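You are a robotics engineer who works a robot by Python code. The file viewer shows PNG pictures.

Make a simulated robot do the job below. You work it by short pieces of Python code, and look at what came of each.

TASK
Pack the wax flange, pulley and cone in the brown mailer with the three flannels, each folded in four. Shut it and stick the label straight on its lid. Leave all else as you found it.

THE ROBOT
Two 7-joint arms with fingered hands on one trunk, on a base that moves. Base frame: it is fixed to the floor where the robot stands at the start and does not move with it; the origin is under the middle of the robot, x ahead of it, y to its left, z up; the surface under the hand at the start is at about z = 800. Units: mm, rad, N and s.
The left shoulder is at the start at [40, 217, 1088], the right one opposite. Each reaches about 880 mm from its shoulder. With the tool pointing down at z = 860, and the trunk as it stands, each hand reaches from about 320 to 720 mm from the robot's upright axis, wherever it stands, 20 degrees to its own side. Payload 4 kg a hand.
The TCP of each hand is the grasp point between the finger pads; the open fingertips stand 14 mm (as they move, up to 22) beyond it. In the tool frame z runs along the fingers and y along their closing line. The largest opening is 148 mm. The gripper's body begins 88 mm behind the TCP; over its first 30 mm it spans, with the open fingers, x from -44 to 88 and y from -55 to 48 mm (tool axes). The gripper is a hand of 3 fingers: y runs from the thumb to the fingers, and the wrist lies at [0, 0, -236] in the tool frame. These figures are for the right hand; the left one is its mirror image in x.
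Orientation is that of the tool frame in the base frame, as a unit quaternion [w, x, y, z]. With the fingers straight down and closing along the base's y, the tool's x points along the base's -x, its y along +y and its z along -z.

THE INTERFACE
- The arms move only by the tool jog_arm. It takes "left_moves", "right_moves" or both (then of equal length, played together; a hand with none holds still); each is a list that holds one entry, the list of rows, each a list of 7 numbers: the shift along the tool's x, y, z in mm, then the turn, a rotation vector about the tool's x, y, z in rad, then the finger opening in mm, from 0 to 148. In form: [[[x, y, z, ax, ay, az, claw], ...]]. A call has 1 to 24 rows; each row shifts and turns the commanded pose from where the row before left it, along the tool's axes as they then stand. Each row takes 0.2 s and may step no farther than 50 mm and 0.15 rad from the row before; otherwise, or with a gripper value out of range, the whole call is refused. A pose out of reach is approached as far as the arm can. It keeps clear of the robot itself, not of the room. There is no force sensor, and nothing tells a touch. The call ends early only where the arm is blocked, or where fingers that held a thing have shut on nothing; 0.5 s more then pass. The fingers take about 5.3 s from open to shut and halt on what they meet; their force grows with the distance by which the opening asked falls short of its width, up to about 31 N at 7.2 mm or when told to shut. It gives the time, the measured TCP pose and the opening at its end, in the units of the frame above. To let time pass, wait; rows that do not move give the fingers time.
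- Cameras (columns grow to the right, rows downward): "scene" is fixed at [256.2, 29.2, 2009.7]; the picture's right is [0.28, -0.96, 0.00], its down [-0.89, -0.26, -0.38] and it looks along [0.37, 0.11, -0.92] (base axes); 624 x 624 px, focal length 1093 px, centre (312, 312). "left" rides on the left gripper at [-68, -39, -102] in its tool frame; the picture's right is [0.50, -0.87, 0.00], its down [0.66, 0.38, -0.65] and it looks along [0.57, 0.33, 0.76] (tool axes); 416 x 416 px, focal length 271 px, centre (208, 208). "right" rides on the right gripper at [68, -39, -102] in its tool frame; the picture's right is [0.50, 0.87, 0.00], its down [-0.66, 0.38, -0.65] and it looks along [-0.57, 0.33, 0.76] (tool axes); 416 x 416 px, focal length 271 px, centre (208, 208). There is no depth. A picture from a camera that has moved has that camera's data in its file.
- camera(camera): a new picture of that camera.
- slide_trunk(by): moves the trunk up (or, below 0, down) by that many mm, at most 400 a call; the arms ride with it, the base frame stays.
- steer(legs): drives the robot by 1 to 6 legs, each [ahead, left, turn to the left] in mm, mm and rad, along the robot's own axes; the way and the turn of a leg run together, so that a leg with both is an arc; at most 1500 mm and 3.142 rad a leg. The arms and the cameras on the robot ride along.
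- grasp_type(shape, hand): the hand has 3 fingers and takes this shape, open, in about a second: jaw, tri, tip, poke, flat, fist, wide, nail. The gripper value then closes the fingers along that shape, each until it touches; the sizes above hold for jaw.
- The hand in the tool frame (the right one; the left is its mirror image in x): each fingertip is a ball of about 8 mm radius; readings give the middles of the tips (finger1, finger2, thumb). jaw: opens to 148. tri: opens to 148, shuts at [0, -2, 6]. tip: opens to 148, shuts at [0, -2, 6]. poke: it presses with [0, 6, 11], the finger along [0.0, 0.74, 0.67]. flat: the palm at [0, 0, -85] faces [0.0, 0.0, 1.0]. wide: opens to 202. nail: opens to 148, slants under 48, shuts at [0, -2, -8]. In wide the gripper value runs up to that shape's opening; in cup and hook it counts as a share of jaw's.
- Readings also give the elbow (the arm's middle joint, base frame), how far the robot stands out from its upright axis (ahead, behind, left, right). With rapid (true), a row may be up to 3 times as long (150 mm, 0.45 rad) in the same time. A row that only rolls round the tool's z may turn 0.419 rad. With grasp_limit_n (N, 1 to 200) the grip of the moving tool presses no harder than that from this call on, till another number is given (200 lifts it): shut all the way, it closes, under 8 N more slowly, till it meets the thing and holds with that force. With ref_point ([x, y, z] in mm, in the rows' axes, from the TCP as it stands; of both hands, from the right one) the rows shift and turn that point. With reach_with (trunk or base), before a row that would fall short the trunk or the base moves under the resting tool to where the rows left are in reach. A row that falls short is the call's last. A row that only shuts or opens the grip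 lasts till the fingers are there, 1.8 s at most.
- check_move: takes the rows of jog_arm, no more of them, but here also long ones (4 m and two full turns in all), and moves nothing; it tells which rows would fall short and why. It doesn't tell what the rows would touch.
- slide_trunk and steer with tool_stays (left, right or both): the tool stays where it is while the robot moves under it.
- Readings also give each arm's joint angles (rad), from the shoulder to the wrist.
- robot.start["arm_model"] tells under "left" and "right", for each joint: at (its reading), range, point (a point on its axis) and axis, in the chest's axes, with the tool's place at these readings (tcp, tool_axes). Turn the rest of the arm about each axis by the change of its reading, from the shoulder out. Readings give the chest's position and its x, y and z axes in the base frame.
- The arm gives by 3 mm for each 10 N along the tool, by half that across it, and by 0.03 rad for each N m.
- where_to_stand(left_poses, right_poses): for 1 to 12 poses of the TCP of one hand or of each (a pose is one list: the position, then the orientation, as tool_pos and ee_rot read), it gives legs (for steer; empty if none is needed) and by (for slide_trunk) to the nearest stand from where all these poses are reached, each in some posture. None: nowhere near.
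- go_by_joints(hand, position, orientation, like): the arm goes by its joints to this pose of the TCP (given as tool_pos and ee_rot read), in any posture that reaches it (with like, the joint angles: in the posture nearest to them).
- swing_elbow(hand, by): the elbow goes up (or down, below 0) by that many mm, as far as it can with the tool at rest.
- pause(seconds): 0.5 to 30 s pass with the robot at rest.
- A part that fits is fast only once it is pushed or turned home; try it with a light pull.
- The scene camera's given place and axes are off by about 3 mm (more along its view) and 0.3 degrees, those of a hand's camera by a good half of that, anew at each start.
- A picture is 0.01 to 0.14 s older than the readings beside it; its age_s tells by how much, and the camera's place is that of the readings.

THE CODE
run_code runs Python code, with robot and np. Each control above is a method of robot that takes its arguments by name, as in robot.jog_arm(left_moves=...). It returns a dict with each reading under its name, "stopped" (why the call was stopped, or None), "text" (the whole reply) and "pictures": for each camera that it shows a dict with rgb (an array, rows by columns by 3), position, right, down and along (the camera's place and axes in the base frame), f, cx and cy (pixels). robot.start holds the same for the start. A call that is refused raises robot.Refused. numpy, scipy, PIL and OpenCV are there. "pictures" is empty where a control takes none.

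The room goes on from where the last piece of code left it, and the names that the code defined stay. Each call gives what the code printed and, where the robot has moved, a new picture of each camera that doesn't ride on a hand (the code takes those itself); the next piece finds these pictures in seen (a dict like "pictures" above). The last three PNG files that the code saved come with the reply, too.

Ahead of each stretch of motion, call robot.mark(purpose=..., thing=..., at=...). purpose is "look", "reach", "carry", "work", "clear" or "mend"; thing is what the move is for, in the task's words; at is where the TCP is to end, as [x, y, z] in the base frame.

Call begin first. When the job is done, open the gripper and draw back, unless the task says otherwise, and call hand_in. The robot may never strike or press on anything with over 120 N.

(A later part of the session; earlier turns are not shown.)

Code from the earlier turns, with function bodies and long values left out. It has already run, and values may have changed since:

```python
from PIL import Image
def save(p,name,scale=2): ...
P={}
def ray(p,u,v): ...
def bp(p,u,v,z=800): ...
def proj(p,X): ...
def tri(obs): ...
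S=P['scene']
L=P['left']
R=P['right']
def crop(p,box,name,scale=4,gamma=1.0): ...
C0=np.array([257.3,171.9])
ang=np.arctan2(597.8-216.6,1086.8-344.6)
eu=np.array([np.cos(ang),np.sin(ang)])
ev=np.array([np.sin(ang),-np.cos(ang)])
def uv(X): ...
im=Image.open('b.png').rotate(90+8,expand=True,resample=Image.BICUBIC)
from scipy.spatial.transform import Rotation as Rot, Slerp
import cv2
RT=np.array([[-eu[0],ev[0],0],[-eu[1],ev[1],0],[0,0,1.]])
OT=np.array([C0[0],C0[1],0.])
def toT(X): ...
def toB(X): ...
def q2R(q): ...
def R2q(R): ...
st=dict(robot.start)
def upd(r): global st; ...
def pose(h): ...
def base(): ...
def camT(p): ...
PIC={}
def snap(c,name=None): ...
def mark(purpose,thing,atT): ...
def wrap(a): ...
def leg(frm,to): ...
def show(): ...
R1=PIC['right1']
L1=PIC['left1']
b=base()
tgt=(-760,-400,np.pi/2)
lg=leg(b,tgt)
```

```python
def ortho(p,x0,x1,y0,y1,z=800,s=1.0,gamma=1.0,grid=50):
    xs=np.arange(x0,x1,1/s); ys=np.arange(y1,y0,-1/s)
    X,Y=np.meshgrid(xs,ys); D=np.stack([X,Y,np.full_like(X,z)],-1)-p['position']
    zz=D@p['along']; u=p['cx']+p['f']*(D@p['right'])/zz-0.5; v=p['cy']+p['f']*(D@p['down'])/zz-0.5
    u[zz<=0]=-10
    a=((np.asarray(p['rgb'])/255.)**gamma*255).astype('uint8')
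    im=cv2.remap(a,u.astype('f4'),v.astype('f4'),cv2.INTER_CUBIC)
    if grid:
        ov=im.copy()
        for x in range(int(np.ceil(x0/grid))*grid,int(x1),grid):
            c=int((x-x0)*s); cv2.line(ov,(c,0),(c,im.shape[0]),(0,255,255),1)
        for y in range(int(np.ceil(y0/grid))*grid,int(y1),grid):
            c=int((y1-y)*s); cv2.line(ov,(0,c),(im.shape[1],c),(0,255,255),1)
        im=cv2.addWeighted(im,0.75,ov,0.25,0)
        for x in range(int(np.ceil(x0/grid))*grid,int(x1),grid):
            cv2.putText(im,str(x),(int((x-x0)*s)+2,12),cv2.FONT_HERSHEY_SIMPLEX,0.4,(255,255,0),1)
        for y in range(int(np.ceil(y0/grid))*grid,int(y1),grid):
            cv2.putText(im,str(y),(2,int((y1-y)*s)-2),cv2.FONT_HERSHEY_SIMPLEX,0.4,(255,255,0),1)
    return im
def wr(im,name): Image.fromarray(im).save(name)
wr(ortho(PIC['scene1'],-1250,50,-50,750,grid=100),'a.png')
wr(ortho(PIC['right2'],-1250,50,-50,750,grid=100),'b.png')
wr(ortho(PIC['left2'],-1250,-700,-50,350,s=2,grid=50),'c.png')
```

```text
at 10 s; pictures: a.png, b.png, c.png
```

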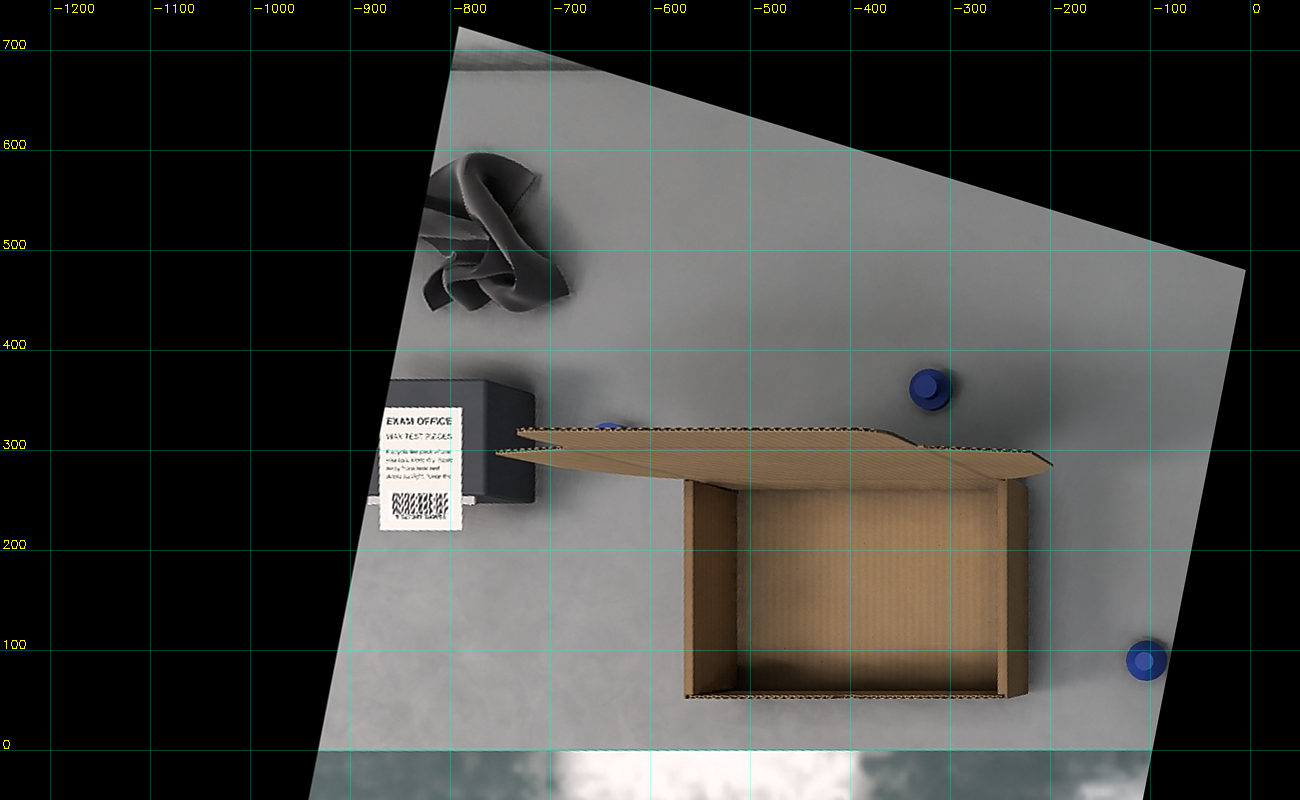

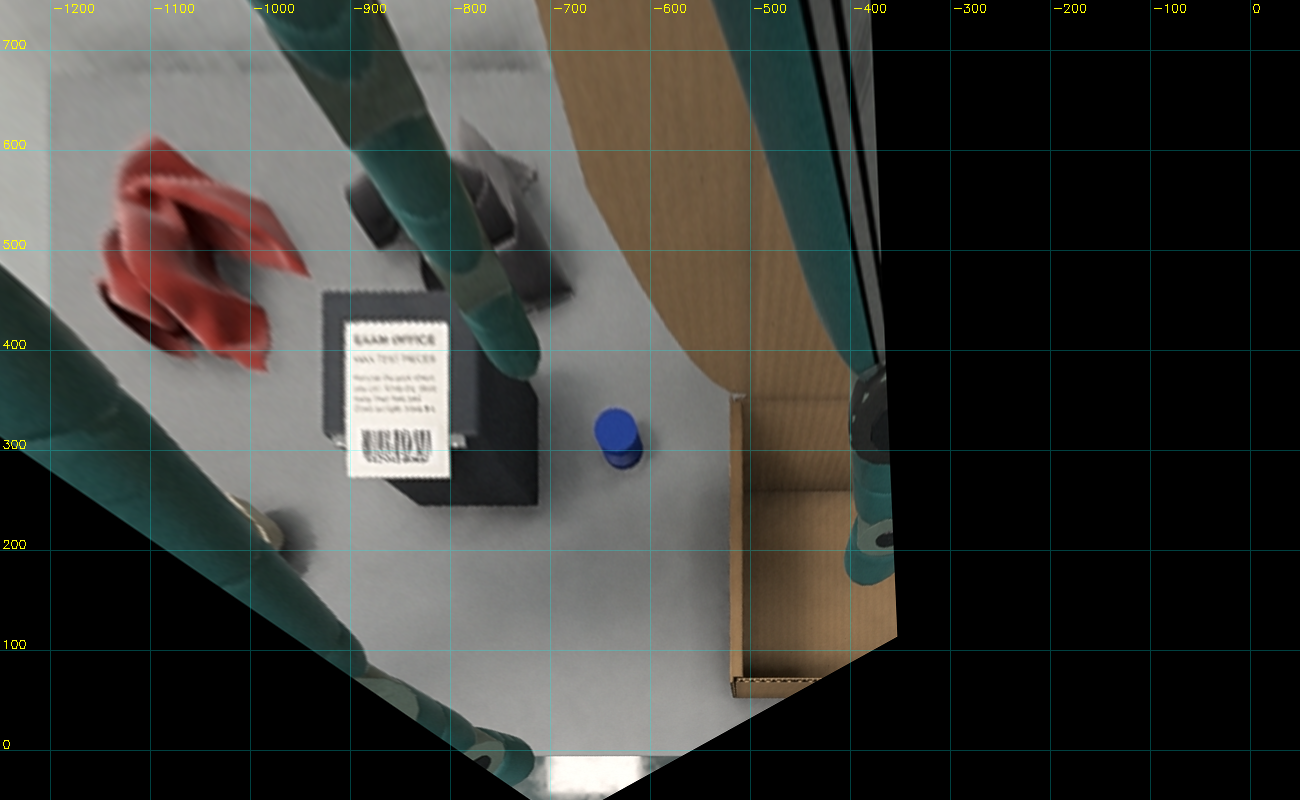

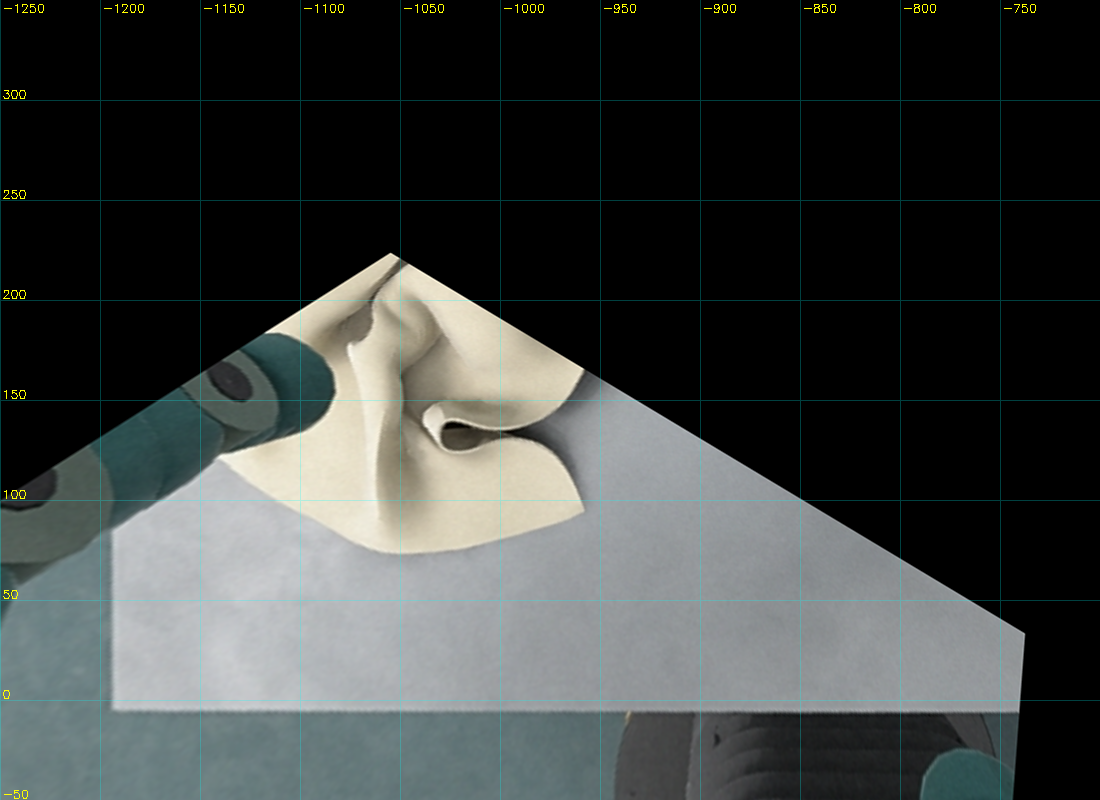

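```python
N0=np.diag([1.,-1,-1])
def ori(yaw=0,tx=0,ty=0):
    """yaw deg about Z from neutral (thumb away from robot); fingers lean to +X by tx, to +Y by ty (deg)"""
    t=np.radians(np.hypot(tx,ty))
    Rt=np.eye(3) if t==0 else Rot.from_rotvec(np.array([ty,-tx,0.])/np.hypot(tx,ty)*t).as_matrix()
    return Rt@Rot.from_euler('z',yaw,degrees=True).as_matrix()@N0
CMD={}; OPEN={'left':148.,'right':148.}; TIPLOG=[]
def sync(h=None):
    for k in ([h] if h else ['left','right']): CMD[k]=pose(k)
sync()
def rows_from(h,path):
    p,R=CMD[h]; rows=[]
    for (q,Q,o) in path:
        rows.append([float(x) for x in list(R.T@(np.array(q)-p))+list(Rot.from_matrix(R.T@Q).as_rotvec())+[o]]); p,R=np.array(q,float),Q
    return rows
from scipy.interpolate import PchipInterpolator, CubicSpline
def keys(h,wps):
    p,R=CMD[h]; K=[(p,R,OPEN[h])]
    for w in wps:
        w=list(w)+[None]*(3-len(w))
        K.append((np.array(w[0],float) if w[0] is not None else K[-1][0], w[1] if w[1] is not None else K[-1][1], w[2] if w[2] is not None else K[-1][2]))
    return K
def make(hs,v=40,w=0.13,n=None,ease=True,dop=None):
    Ks={h:keys(h,wps) for h,wps in hs.items()}
    m=len(next(iter(Ks.values())))-1
    dur=np.zeros(m)
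    for K in Ks.values():
        for i in range(m):
            dur[i]=max(dur[i],np.linalg.norm(K[i+1][0]-K[i][0])/v,Rot.from_matrix(K[i][1].T@K[i+1][1]).magnitude()/w,(abs(K[i+1][2]-K[i][2])/dop if dop else 0),0.05)
    T=np.r_[0,np.cumsum(dur)]; nn=n or max(1,int(np.ceil(T[-1])))
    while True:
        s=np.arange(1,nn+1)/nn
        if ease and nn>3: s=0.7*s+0.3*(3*s**2-2*s**3)
        ts=np.clip(s*T[-1],0,T[-1]); out={}; ok=True
        for h,K in Ks.items():
            ps=PchipInterpolator(T,np.array([k[0] for k in K]))(ts)
            Rs=Slerp(T,Rot.from_matrix(np.array([k[1] for k in K])))(ts).as_matrix()
            os_=np.interp(ts,T,[k[2] for k in K])
            out[h]=list(zip(ps,Rs,os_))
            r=np.array(rows_from(h,out[h]))
            if np.linalg.norm(r[:,:3],axis=1).max()>49.5 or np.linalg.norm(r[:,3:6],axis=1).max()>0.148: ok=False
        if ok: return out
        nn+=1
def play(paths,**kw):
    n=len(next(iter(paths.values()))); k=int(np.ceil(n/24)); sz=int(np.ceil(n/k))
    for i in range(0,n,sz):
        a={h+'_moves':[rows_from(h,p[i:i+sz])] for h,p in paths.items()}
        r=upd(robot.jog_arm(**a,**kw))
        for h,p in paths.items():
            e=p[i:i+sz][-1]; CMD[h]=(np.array(e[0]),e[1]); OPEN[h]=float(e[2])
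            TIPLOG.append((h,st[h+'_shape'],OPEN[h],st[h+'_opening'],st[h+'_fingertips']))
        if r.get('stopped'):
            print(r['text'][:600]); return r
    for h in paths:
        p,R=pose(h); print(h,'at',np.round(p,1),'err',np.round(p-CMD[h][0],1),'rot err',np.round(Rot.from_matrix(R@CMD[h][1].T).as_rotvec(),3).tolist(),'open',st[h+'_opening'])
    return r
def go(left=None,right=None,v=40,w=0.13,n=None,ease=True,dop=None,**kw):
    hs={h:x for h,x in (('left',left),('right',right)) if x is not None}
    return play(make(hs,v,w,n,ease,dop),**kw)
def chk(left=None,right=None):
    a={}
    for h,x in (('left',left),('right',right)):
        if x is not None: a[h+'_moves']=[rows_from(h,keys(h,x)[1:])]
    r=robot.check_move(**a); print(r['text']); return r
Lw=[([-1150,150,990],ori(0),148)]; Rw=[([-900,130,990],ori(0),148)]
r=chk(Lw+[([-1130,130,812],),([-1130,130,1100],),([-880,0,1080],),([-880,150,930],),([-880,20,830],)],Rw+[([-965,105,812],),([-900,105,1100],),([-640,0,1080],),([-640,150,930],),([-640,20,830],)])
print(r.keys())
for z in (150,200,250): print(z,[np.round(bp(L1,u,v,z)[:2]-[305,-461]) for u,v in [(260,102),(345,52)]])
```

```text
every row is in reach
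left fingertips at the last pose, as now bent (base frame): [[1093.0, 626.0, 825.0], [967.0, 561.0, 825.0], [1086.0, 484.0, 825.0]]
right fingertips at the last pose, as now bent (base frame): [[753.0, 452.0, 825.0], [880.0, 517.0, 825.0], [873.0, 375.0, 825.0]]
dict_keys(['stopped', 'text', 'every row is in reach', 'left fingertips at the last pose, as now bent (base frame)', 'right fingertips at the last pose, as now bent (base frame)', 'pictures'])
150 [array([-197.,  -46.]), array([-73., 215.])]
200 [array([-214.,  -36.]), array([-97., 211.])]
250 [array([-232.,  -27.]), array([-121.,  207.])]
at 10 s; pictures: scene
```

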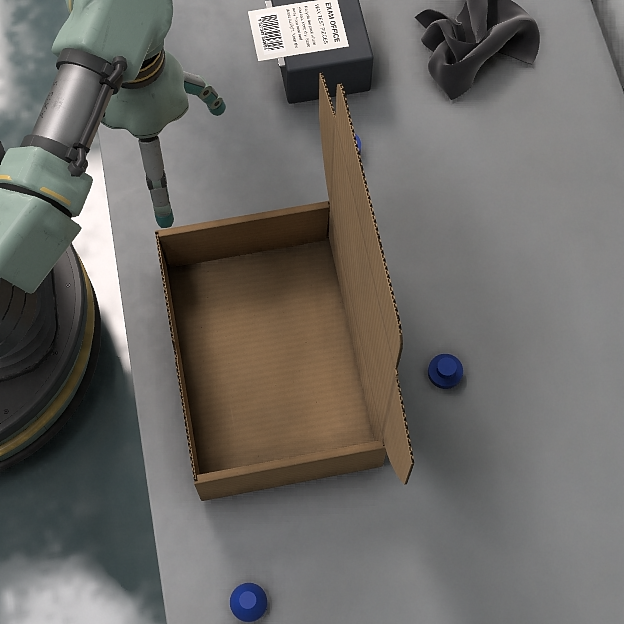

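```python
Lw=[([-1160,150,980],ori(0),120)]; Rw=[([-915,130,980],ori(0),120)]
mark('reach','cream flannel',Rw[0][0])
go(Lw,Rw); show()
save(snap('left','l3'),'left.png',2); save(snap('right','r3'),'right.png',2)
wr(np.hstack([ortho(PIC[k],-1220,-880,20,360,s=2) for k in ('l3','r3')]),'c.png')
```

```text
left at [-1160.8   148.5   980.9] err [-0.8 -1.5  0.9] rot err [-0.001, 0.002, -0.004] open 118.0
right at [-915.8  128.4  980.8] err [-0.8 -1.6  0.8] rot err [0.001, -0.002, -0.004] open 118.8
t 13.7 base [-776. -399.] 89.3 chest z 1086.7
left [-1160.8   148.5   980.9] y [-0. -1.  0.] z [-0. -0. -1.] open 118.0 jaw q [1.84, 0.908, -1.58, 1.368, -2.271, 2.265, -0.332] elb [-1258.  -108.  1153.]
right [-915.8  128.4  980.8] y [-0. -1. -0.] z [ 0.  0. -1.] open 118.8 jaw q [1.902, -0.271, -1.705, 0.846, -1.84, 1.974, 0.445] elb [-681.  -31. 1196.]
at 14 s; pictures: scene, left.png, right.png, c.png
```

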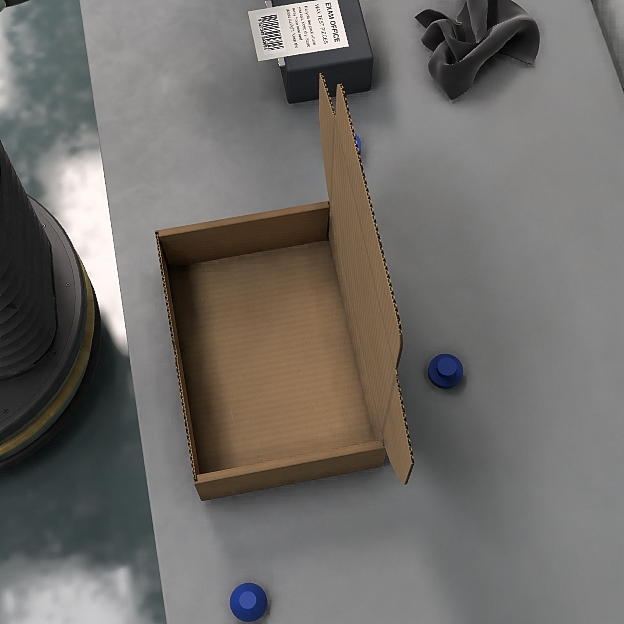

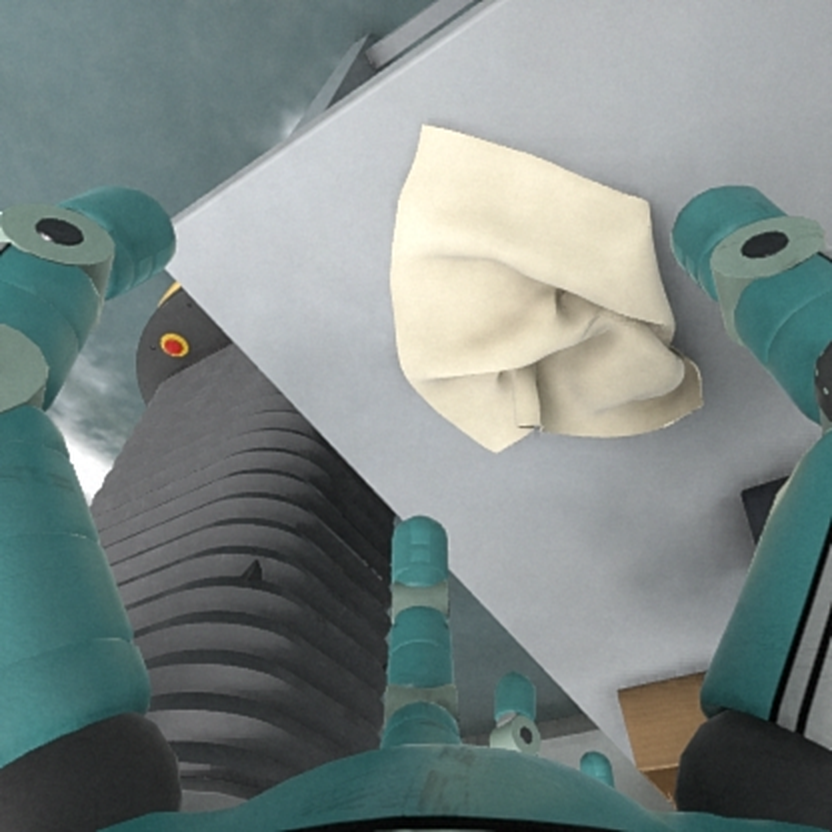

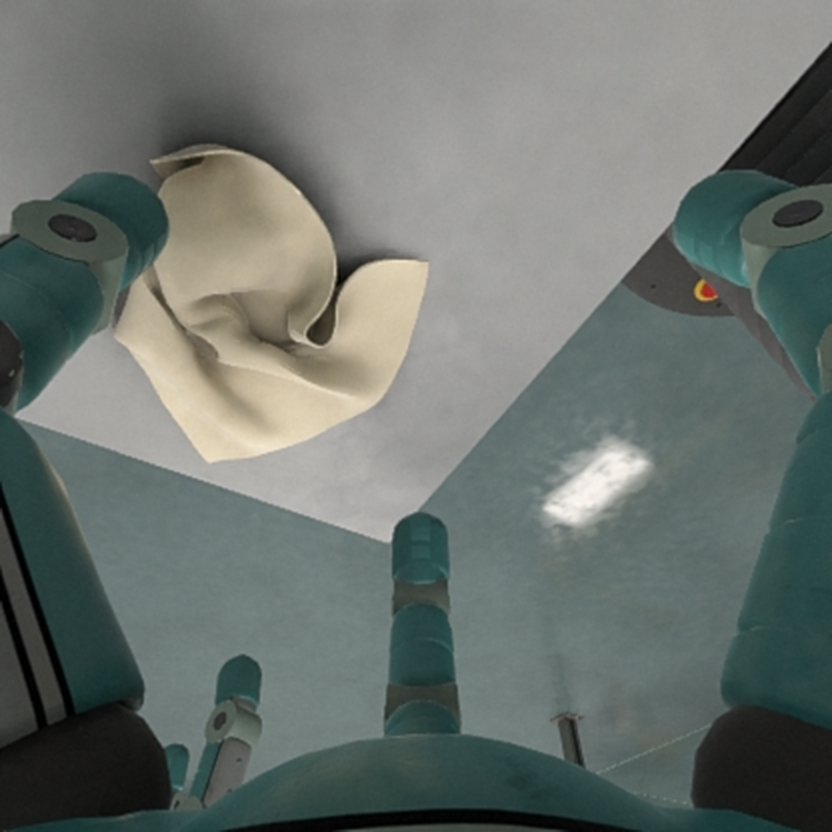

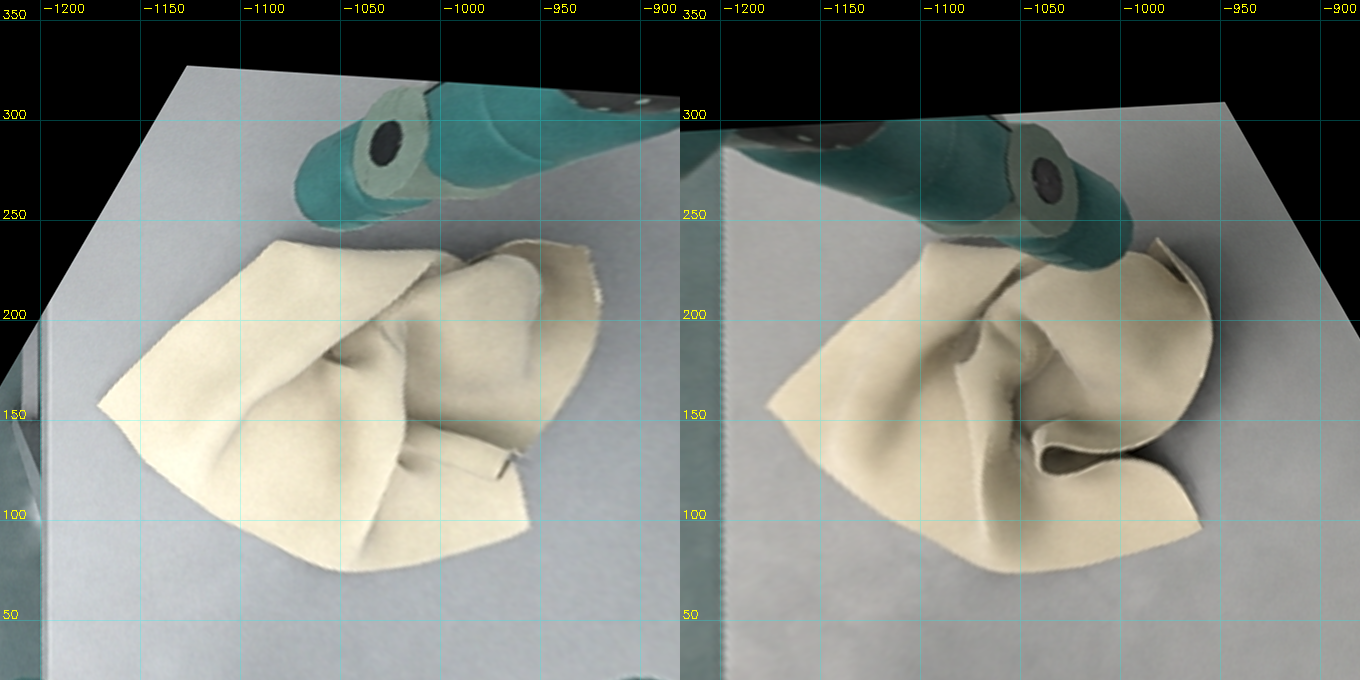

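```python
l3,r3=PIC['l3'],PIC['r3']
A=tri([(l3,249,226),(r3,214.2,131)]); B=tri([(l3,211.3,62),(r3,104.7,231)]); print(A,B)
print('table corner',tri([(PIC['left2'],86.5,219),(r3,199,273)]))
def dirv(a): return np.array([np.cos(np.radians(a)),np.sin(np.radians(a)),0])
gA=A[0]+dirv(193)*22+dirv(103)*15; gB=B[0]+dirv(-45)*22+dirv(45)*15
gA[2]=gB[2]=845; print(gA,gB)
sync(); mark('reach','cream flannel',gA)
go([(gB,ori(-45),36)],[(gA,ori(13),36)],dop=7); show(); print(st['left_fingertips'],st['right_fingertips'])
save(snap('left','l4'),'left.png',2); save(snap('right','r4'),'right.png',2)
```

```text
(array([-957.92,   97.47,  802.25]), [array([-0.6,  0.3]), array([-0.7, -0.6])]) (array([-1172.47,   157.62,   802.64]), [array([-0.3,  0.2]), array([-0.2, -0.1])])
table corner (array([-1153.66,    11.95,   837.27]), [array([2.5, 0.5]), array([-2.1,  0.3])])
[-982.73  107.14  845.  ] [-1146.31   152.67   845.  ]
left at [-1147.5   152.7   864.5] err [-1.2  0.1 19.5] rot err [0.005, -0.004, 0.113] open 47.2
right at [-970.3  110.6  869.1] err [12.4  3.5 24.1] rot err [0.002, 0.002, -0.041] open 47.4
t 16.3 base [-776. -399.] 89.3 chest z 1090.8
left [-1147.5   152.7   864.5] y [-0.62 -0.78 -0.01] z [ 0.    0.01 -1.  ] open 47.2 jaw q [1.578, 0.932, -1.539, 1.463, -2.211, 1.951, -0.763] elb [-1264.  -106.  1094.]
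right [-970.3  110.6  869.1] y [ 0.18 -0.98 -0.  ] z [-0.  0. -1.] open 47.4 jaw q [1.609, -0.398, -1.574, 0.785, -2.157, 1.918, 0.361] elb [-723.  -32. 1104.]
[[-25.6, 14.4, 6.4], [25.5, 14.6, 5.3], [-0.3, -31.0, 6.5]] [[24.9, 13.8, 5.3], [-23.9, 13.8, 4.8], [0.6, -28.8, 4.9]]
at 16 s; pictures: scene, left.png, right.png
```

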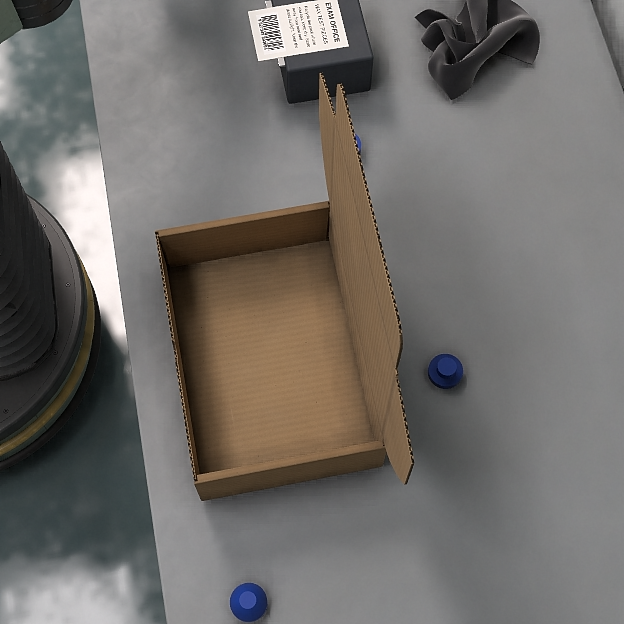

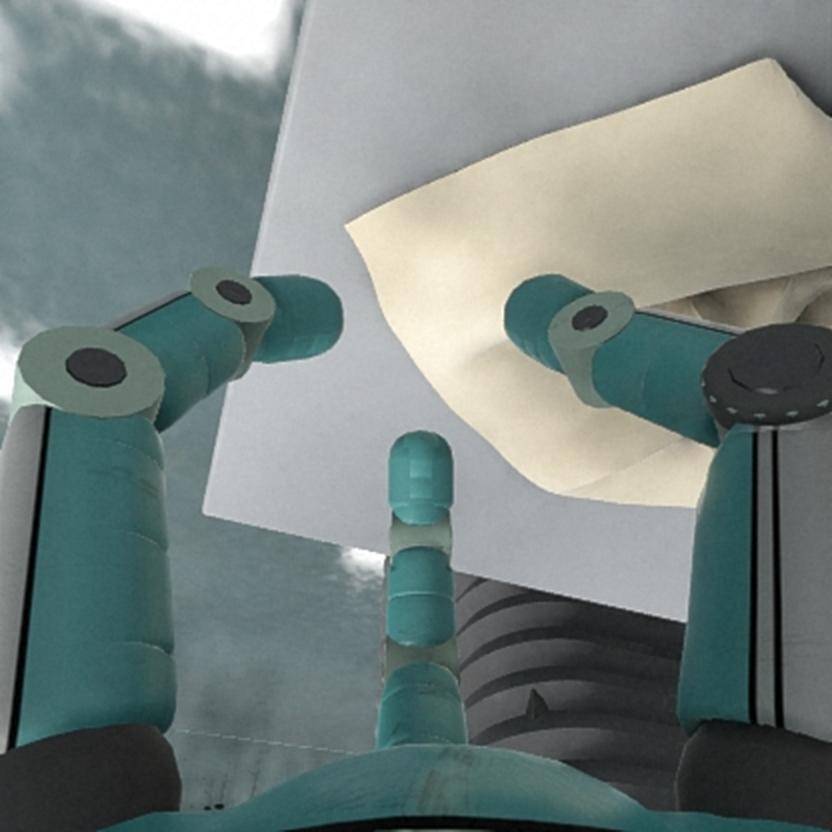

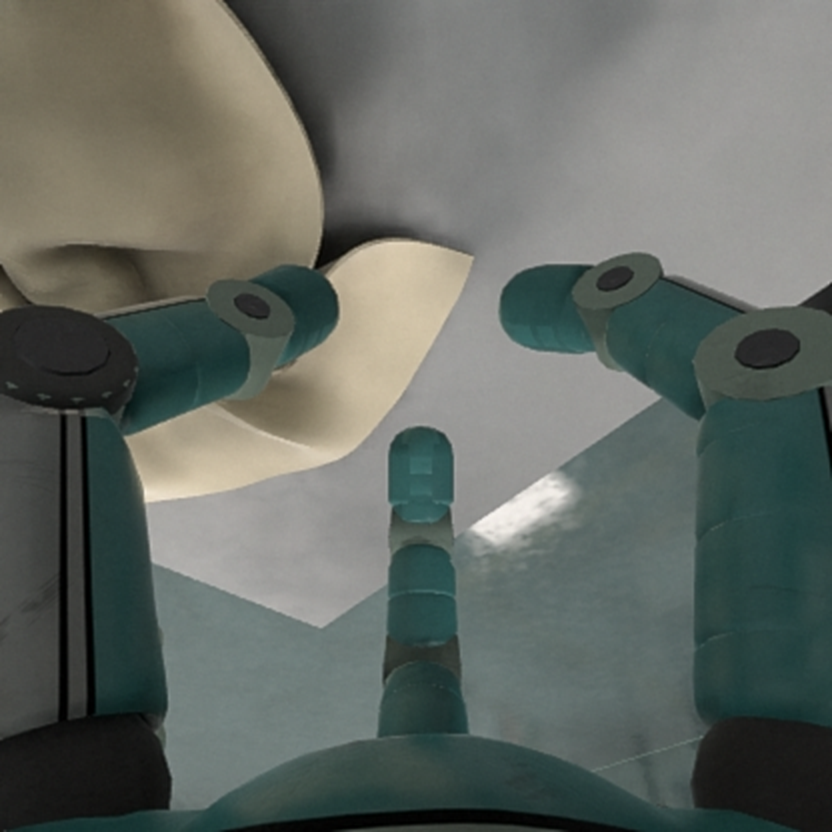

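```python
print(st['text'])
def drive(x,y,hd=90,**kw):
    r=upd(robot.steer(legs=[leg(base(),(x,y,np.radians(hd)))],**kw)); sync(); return r
def shift_stay(x,y,hd=90): return drive(x,y,hd,tool_stays='both')
mark('reach','cream flannel',pose('right')[0])
shift_stay(-930,-390); show()
OPEN['left']=st['left_opening'];OPEN['right']=st['right_opening']
gA[2]=gB[2]=815
r=chk([(gB,ori(-45),36),([-1130,130,1100],ori(0)),([-880,0,1080],),([-880,150,930],),([-880,20,820],)],[(gA,ori(13),36),([-900,105,1100],ori(0)),([-660,0,1080],),([-660,150,930],),([-660,20,820],)])
```

```text
t: 16.3
left_tool_pos: [1347.8, 560.3, 864.5]
left_ee_rot: [0.0, 0.099, 0.995, -0.003]
left_opening: 47.2
left_shape: jaw
left_fingertips: [[-25.6, 14.4, 6.4], [25.5, 14.6, 5.3], [-0.3, -31.0, 6.5]]
left_joint angles: [1.578, 0.932, -1.539, 1.463, -2.211, 1.951, -0.763]
left_elbow: [1333.0, 844.0, 1094.0]
right_tool_pos: [1171.0, 516.8, 869.1]
right_ee_rot: [0.001, -0.324, 0.946, -0.001]
right_opening: 47.4
right_shape: jaw
right_fingertips: [[24.9, 13.8, 5.3], [-23.9, 13.8, 4.8], [0.6, -28.8, 4.9]]
right_joint angles: [1.609, -0.398, -1.574, 0.785, -2.157, 1.918, 0.361]
right_elbow: [886.0, 531.0, 1104.0]
right hand out of reach, approached as far as the arm can: row 10 (row 10: joint 2 at its end (1 is at the shoulder); short by 6.0 mm and 0.017 rad)
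left joints allow a turn about the tool's z of: [2.269, -4.189]
right joints allow a turn about the tool's z of: [2.618, -3.316]
trunk travel left (down, up): [-257.0, 248.0]
robot x, y, heading: [765.6, 881.7, -1.109]
stands out: [640.0, 280.0, 560.0, 290.0]
chest position: [772.1, 875.7, 1090.8]
chest axes: [[0.4428, -0.8966, -0.0047], [0.8966, 0.4428, -0.0027], [0.0045, -0.0031, 1.0]]
t 20.1 base [-928. -386.] 89.6 chest z 1090.8
left [-1142.4   153.2   864.1] y [-0.63 -0.78 -0.  ] z [ 0.  0. -1.] open 47.8 jaw q [1.552, 0.681, -1.501, 1.613, -2.241, 1.986, -0.394] elb [-1349.   -42.  1088.]
right [-964.3  110.   868.8] y [ 0.19 -0.98 -0.  ] z [-0.  0. -1.] open 48.2 jaw q [1.606, 0.113, -1.571, 1.487, -2.161, 1.913, 0.565] elb [-696.   18. 1105.]
every row is in reach
left fingertips at the last pose, as now bent (base frame): [[1066.0, 583.0, 814.0], [1018.0, 559.0, 814.0], [1064.0, 528.0, 814.0]]
right fingertips at the last pose, as now bent (base frame): [[823.0, 458.0, 814.0], [872.0, 483.0, 814.0], [868.0, 428.0, 814.0]]
at 20 s; pictures: scene
```

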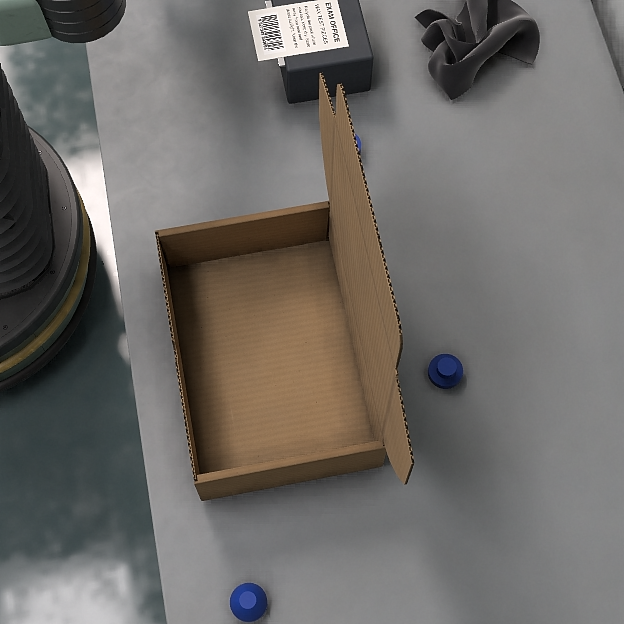

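```python
class Short(Exception): pass
def play(paths,check=True,**kw):
    n=len(next(iter(paths.values()))); k=int(np.ceil(n/24)); sz=int(np.ceil(n/k))
    if check:
        idx=sorted(set(np.linspace(0,n-1,min(n,24)).round().astype(int)))
        c=robot.check_move(**{h+'_moves':[rows_from(h,[p[i] for i in idx])] for h,p in paths.items()})
        if 'every row is in reach' not in c: print(c['text']); raise Short('not moved')
    for i in range(0,n,sz):
        a={h+'_moves':[rows_from(h,p[i:i+sz])] for h,p in paths.items()}
        r=upd(robot.jog_arm(**a,**kw))
        for h,p in paths.items():
            e=p[i:i+sz][-1]; CMD[h]=(np.array(e[0]),e[1]); OPEN[h]=float(e[2])
        odd=[k for k in r if k not in robot.start and 'allow a turn' not in k]
        for k in odd: print('NOTE',k,':',r[k])
        if r.get('stopped') or any('out of reach' in k for k in odd):
            sync(); show(); raise Short('ended early')
    for h in paths:
        p,R=pose(h); print(h,'at',np.round(p,1),'err',np.round(p-CMD[h][0],1),'rot err',np.round(Rot.from_matrix(R@CMD[h][1].T).as_rotvec(),3).tolist(),'open',st[h+'_opening'])
    return r
def tips(h):
    p,R=pose(h); return np.array([p+R@np.array(t) for t in st[h+'_fingertips']])
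def both(tag,scale=1.6):
    a=snap('left','l'+tag); b=snap('right','r'+tag)
    im=np.hstack([a['rgb'],b['rgb']]).astype('uint8'); wr(cv2.resize(im,None,fx=scale,fy=scale,interpolation=cv2.INTER_CUBIC),'hands.png')
def up(p,z): q=np.array(p,float).copy(); q[2]=z; return q
mark('reach','cream flannel',up(gA,814))
go([(up(gB,835),ori(-45),40),(up(gB,814),)],[(up(gA,835),ori(13),40),(up(gA,814),)],v=10)
print(tips('left'),tips('right')); both('5')
```

```text
left at [-1146.6   152.5   816.2] err [-0.3 -0.2  2.2] rot err [-0.001, -0.002, 0.002] open 39.0
right at [-983.   107.2  816.3] err [-0.3  0.   2.3] rot err [0.0, 0.0, -0.005] open 38.8
[[-1173.61   160.36   810.25]
 [-1139.82   126.4    809.94]
 [-1127.31   171.96   810.01]] [[ -956.91    98.59   810.6 ]
 [-1003.82    87.92   809.4 ]
 [ -989.37   134.84   809.9 ]]
at 22 s; pictures: scene, hands.png
```

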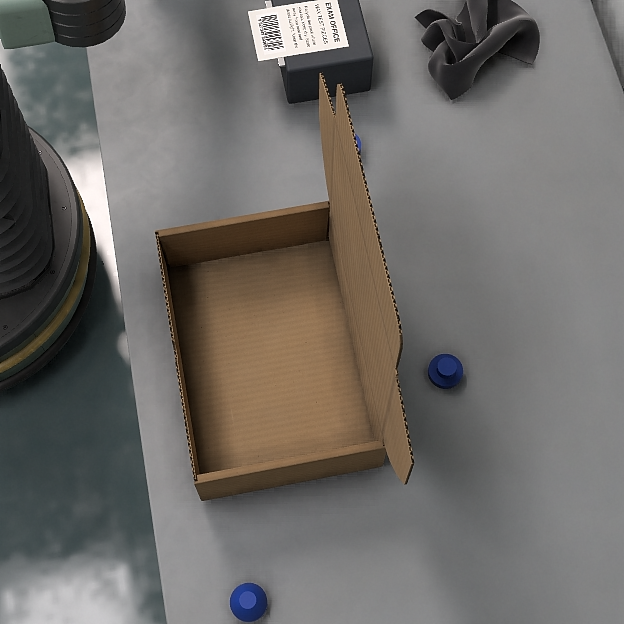

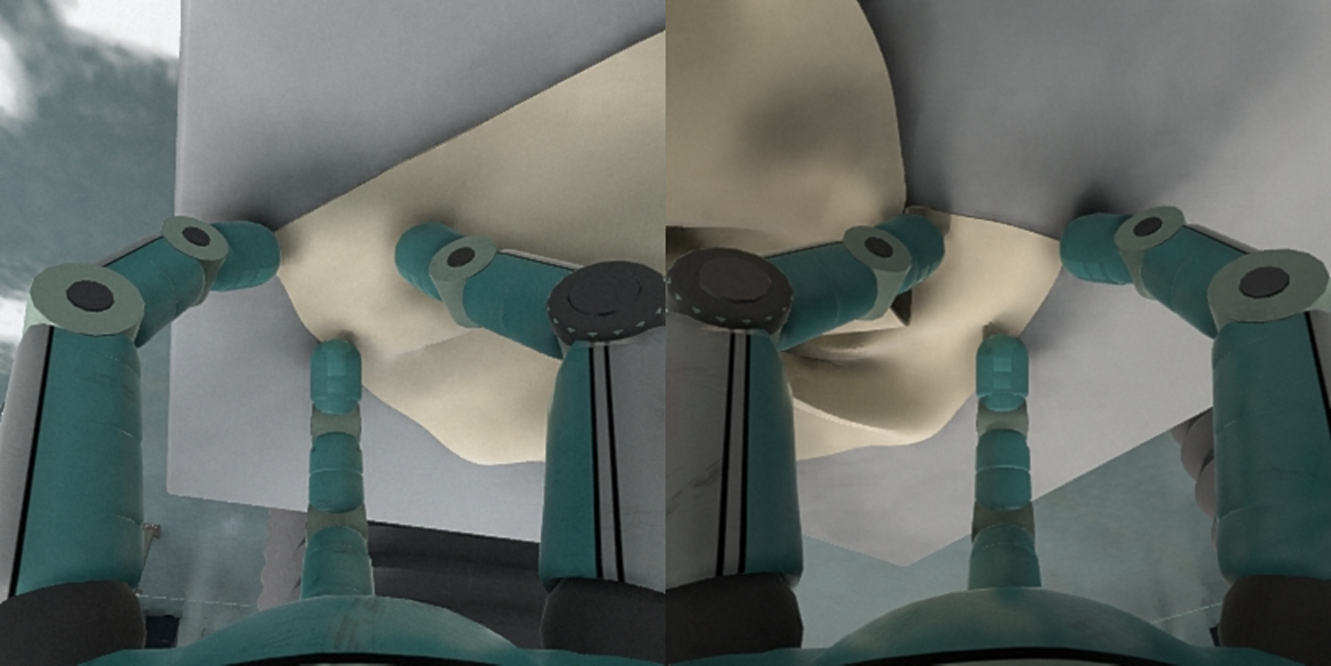

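```python
def grip(left=None,right=None,n=1,**kw):
    paths={h:[(CMD[h][0],CMD[h][1],o)]*n for h,o in (('left',left),('right',right)) if o is not None}
    return play(paths,check=False,**kw)
mark('work','cream flannel',up(gA,814))
grip(0,0,n=2); print(st['t'],st['left_fingertips'],st['right_fingertips']); both('6')
```

```text
left at [-1146.2   153.1   816.6] err [0.1 0.4 2.6] rot err [0.003, -0.002, 0.002] open 0.0
right at [-983.5  107.6  816.2] err [-0.7  0.5  2.2] rot err [0.004, 0.001, -0.005] open 1.6
24.1 [[-8.5, 6.0, 6.8], [9.0, 6.4, 6.1], [0.0, -6.8, 6.8]] [[7.3, 5.0, 5.9], [-9.1, 7.3, 6.3], [-0.5, -8.4, 6.2]]
at 25 s; pictures: scene, hands.png
```

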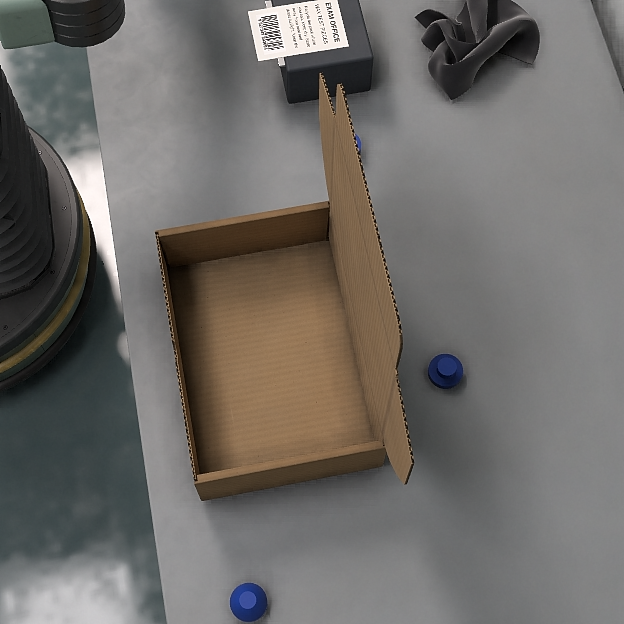

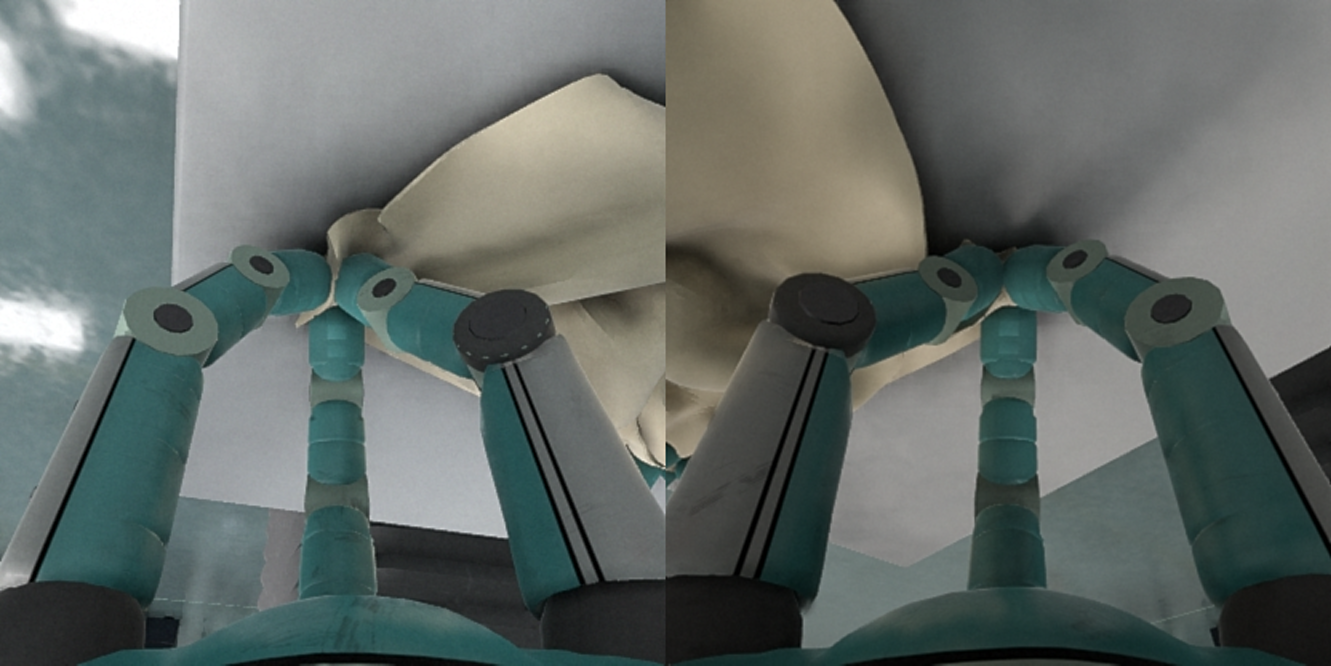

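```python
mark('carry','cream flannel',[-680,60,1085])
go([([-1145,140,900],ori(-25)),([-1080,90,1075],ori(0)),([-878,60,1085],)],[([-965,110,900],ori(8)),([-885,90,1075],ori(0)),([-680,60,1085],)],v=30)
both('7'); show()
```

```text
left at [-875.5   59.3 1085.8] err [ 2.5 -0.7  0.8] rot err [-0.001, -0.004, -0.002] open 0.0
right at [-681.1   58.  1085.7] err [-1.1 -2.   0.7] rot err [-0.001, 0.004, -0.0] open 1.6
t 29.3 base [-928. -386.] 89.6 chest z 1090.8
left [-875.5   59.3 1085.8] y [-0. -1.  0.] z [ 0. -0. -1.] open 0.0 jaw q [1.913, 0.052, -1.283, 1.405, -2.22, 2.457, 0.506] elb [-1131.    -4.  1223.]
right [-681.1   58.  1085.7] y [-0. -1.  0.] z [-0. -0. -1.] open 1.6 jaw q [2.142, 0.784, -1.637, 1.747, -1.948, 2.3, 0.161] elb [-472. -113. 1241.]
at 30 s; pictures: scene, hands.png
```

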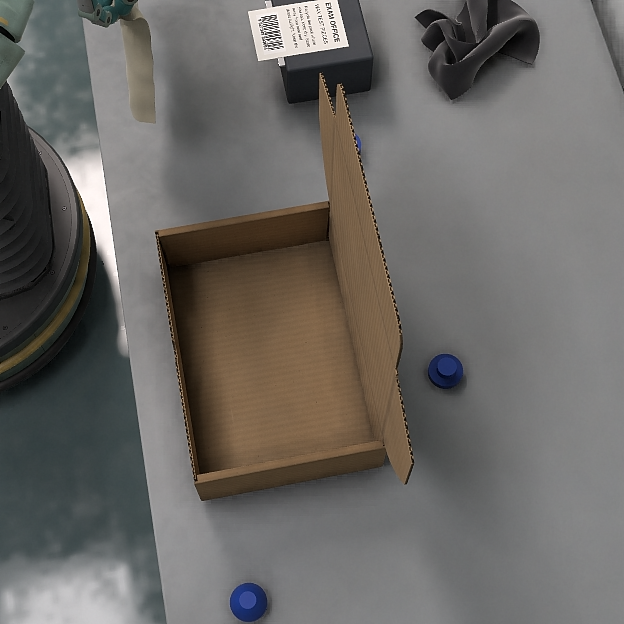

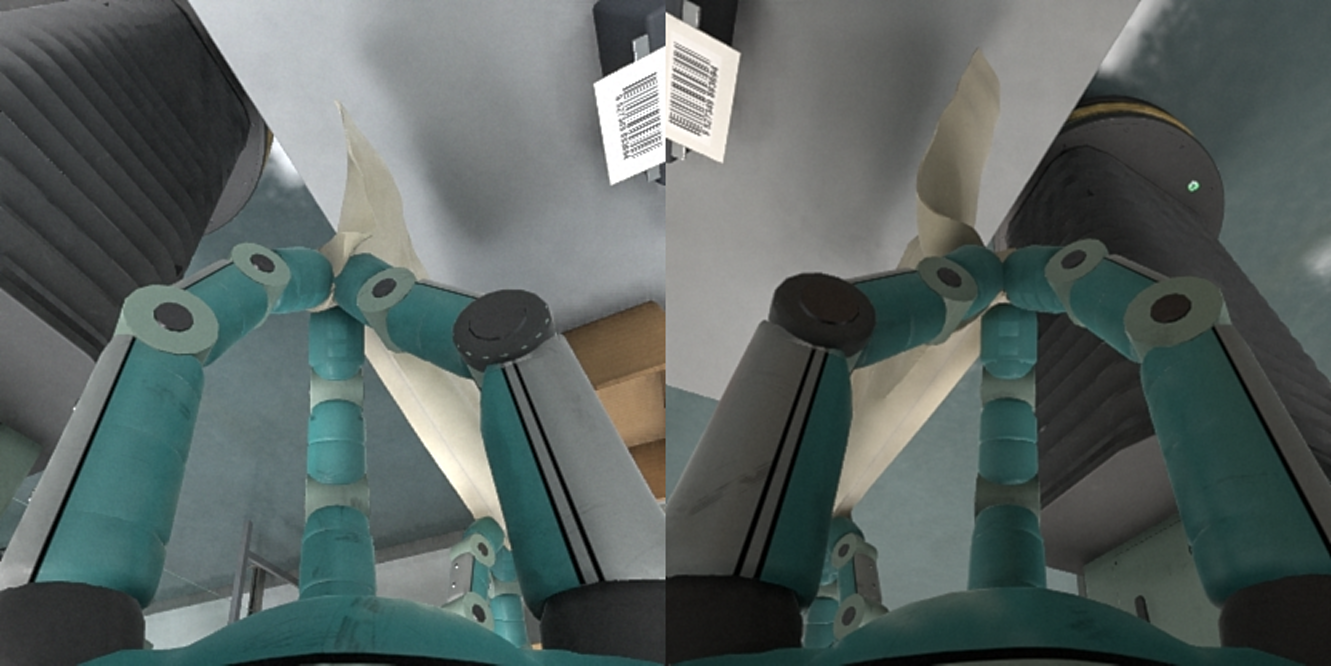

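```python
s7=snap('scene','s7')
def zoom(p,box,scale=4,gamma=1.0,grid=20):
    a=((np.asarray(p['rgb'])/255.)**gamma*255).astype('uint8')[box[1]:box[3],box[0]:box[2]]
    im=cv2.resize(a,None,fx=scale,fy=scale,interpolation=cv2.INTER_CUBIC)
    if grid:
        for x in range(-(-box[0]//grid)*grid,box[2],grid):
            c=int((x-box[0])*scale); cv2.line(im,(c,0),(c,8),(255,255,0),1); cv2.putText(im,str(x),(c+2,18),cv2.FONT_HERSHEY_SIMPLEX,0.4,(255,255,0),1)
            for y in range(-(-box[1]//grid)*grid,box[3],grid): cv2.circle(im,(c,int((y-box[1])*scale)),1,(0,255,255),-1)
        for y in range(-(-box[1]//grid)*grid,box[3],grid):
            c=int((y-box[1])*scale); cv2.putText(im,str(y),(2,c+4),cv2.FONT_HERSHEY_SIMPLEX,0.4,(255,255,0),1)
    return im
wr(np.hstack([zoom(s7,(70,0,190,200),4,0.8),zoom(PIC['l7'],(180,20,300,220),4,0.8),zoom(PIC['r7'],(120,20,240,220),4,0.7)]),'a.png')
print(tri([(s7,156,122),(PIC['r7'],194.5,30)]))
```

```text
(array([-649.97,   83.72,  909.95]), [array([ 3.6, -0.6]), array([4.4, 2.8])])
at 34 s; pictures: a.png
```

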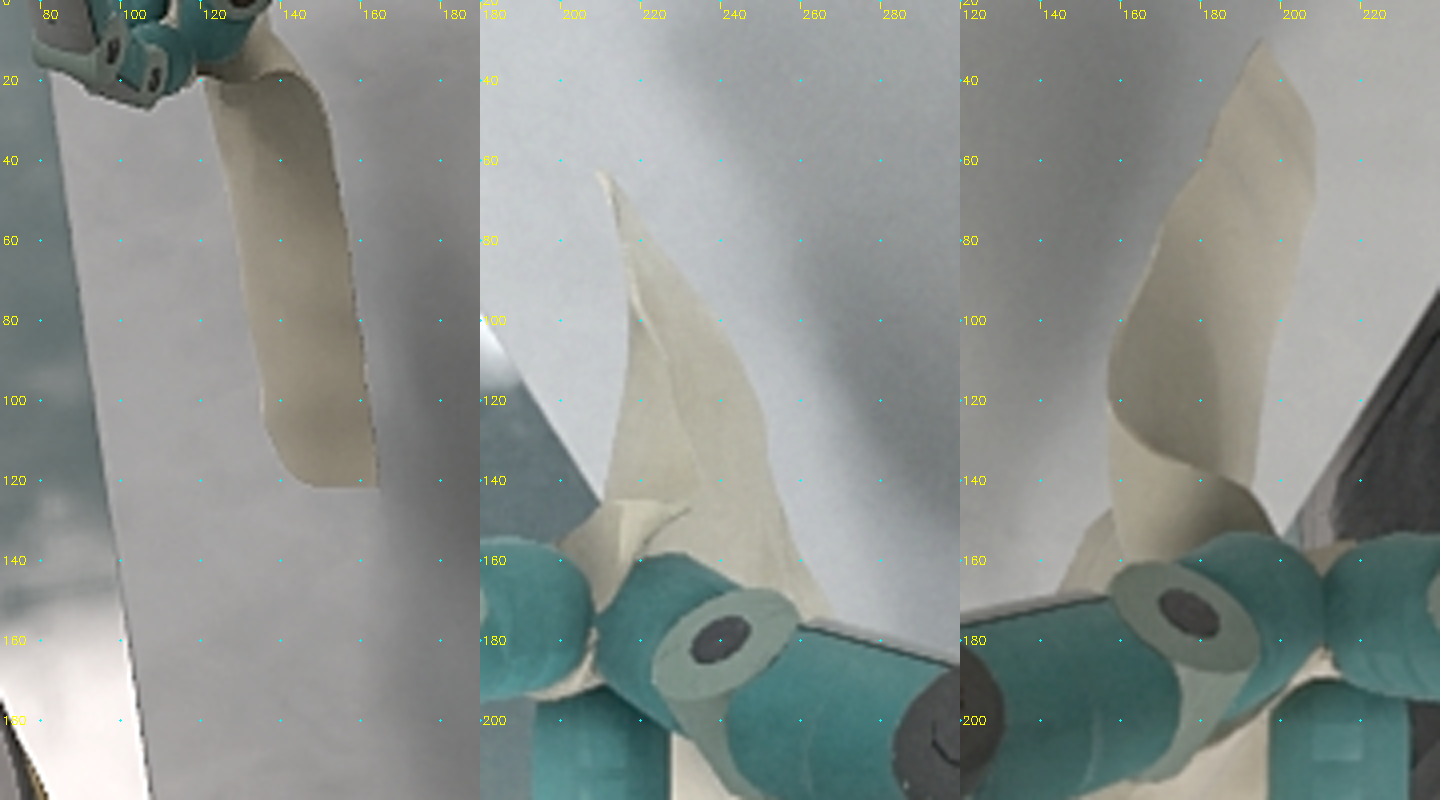

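```python
print(tri([(s7,164.5,121.5),(PIC['r7'],195.5,29.5)]))
S1=PIC['scene1']; R2=PIC['right2']
wr(np.vstack([np.hstack([zoom(S1,(240,0,360,110),5,1,10),zoom(R2,(220,220,340,330),5,1,10)]),np.hstack([zoom(PIC['r7'],(0,0,120,120),5,1,10),zoom(PIC['l7'],(296,0,416,120),5,1,10)])]),'a.png')
wr(np.vstack([np.hstack([zoom(S1,(145,220,195,280),6,.7,10),zoom(S1,(305,190,355,250),6,.7,10),zoom(S1,(180,450,230,510),6,.7,10),zoom(S1,(360,420,410,480),6,.7,10)]),
 np.hstack([zoom(R2,(155,10,205,70),6,.7,10),zoom(R2,(85,175,135,235),6,.7,10),zoom(PIC['right1'],(105,205,155,265),6,.7,10),zoom(PIC['right1'],(115,300,165,360),6,.7,10)]),
 np.hstack([zoom(PIC['left0'],(120,85,170,145),6,.7,10),zoom(PIC['right0'],(310,210,360,270),6,.7,10),zoom(S1,(225,564,275,624),6,.7,10),zoom(PIC['right1'],(70,110,120,170),6,.7,10)])]),'b.png')
```

```text
(array([-649.42,   88.33,  908.95]), [array([-0.9,  0.1]), array([-1. , -0.7])])
at 34 s; pictures: a.png, b.png
```

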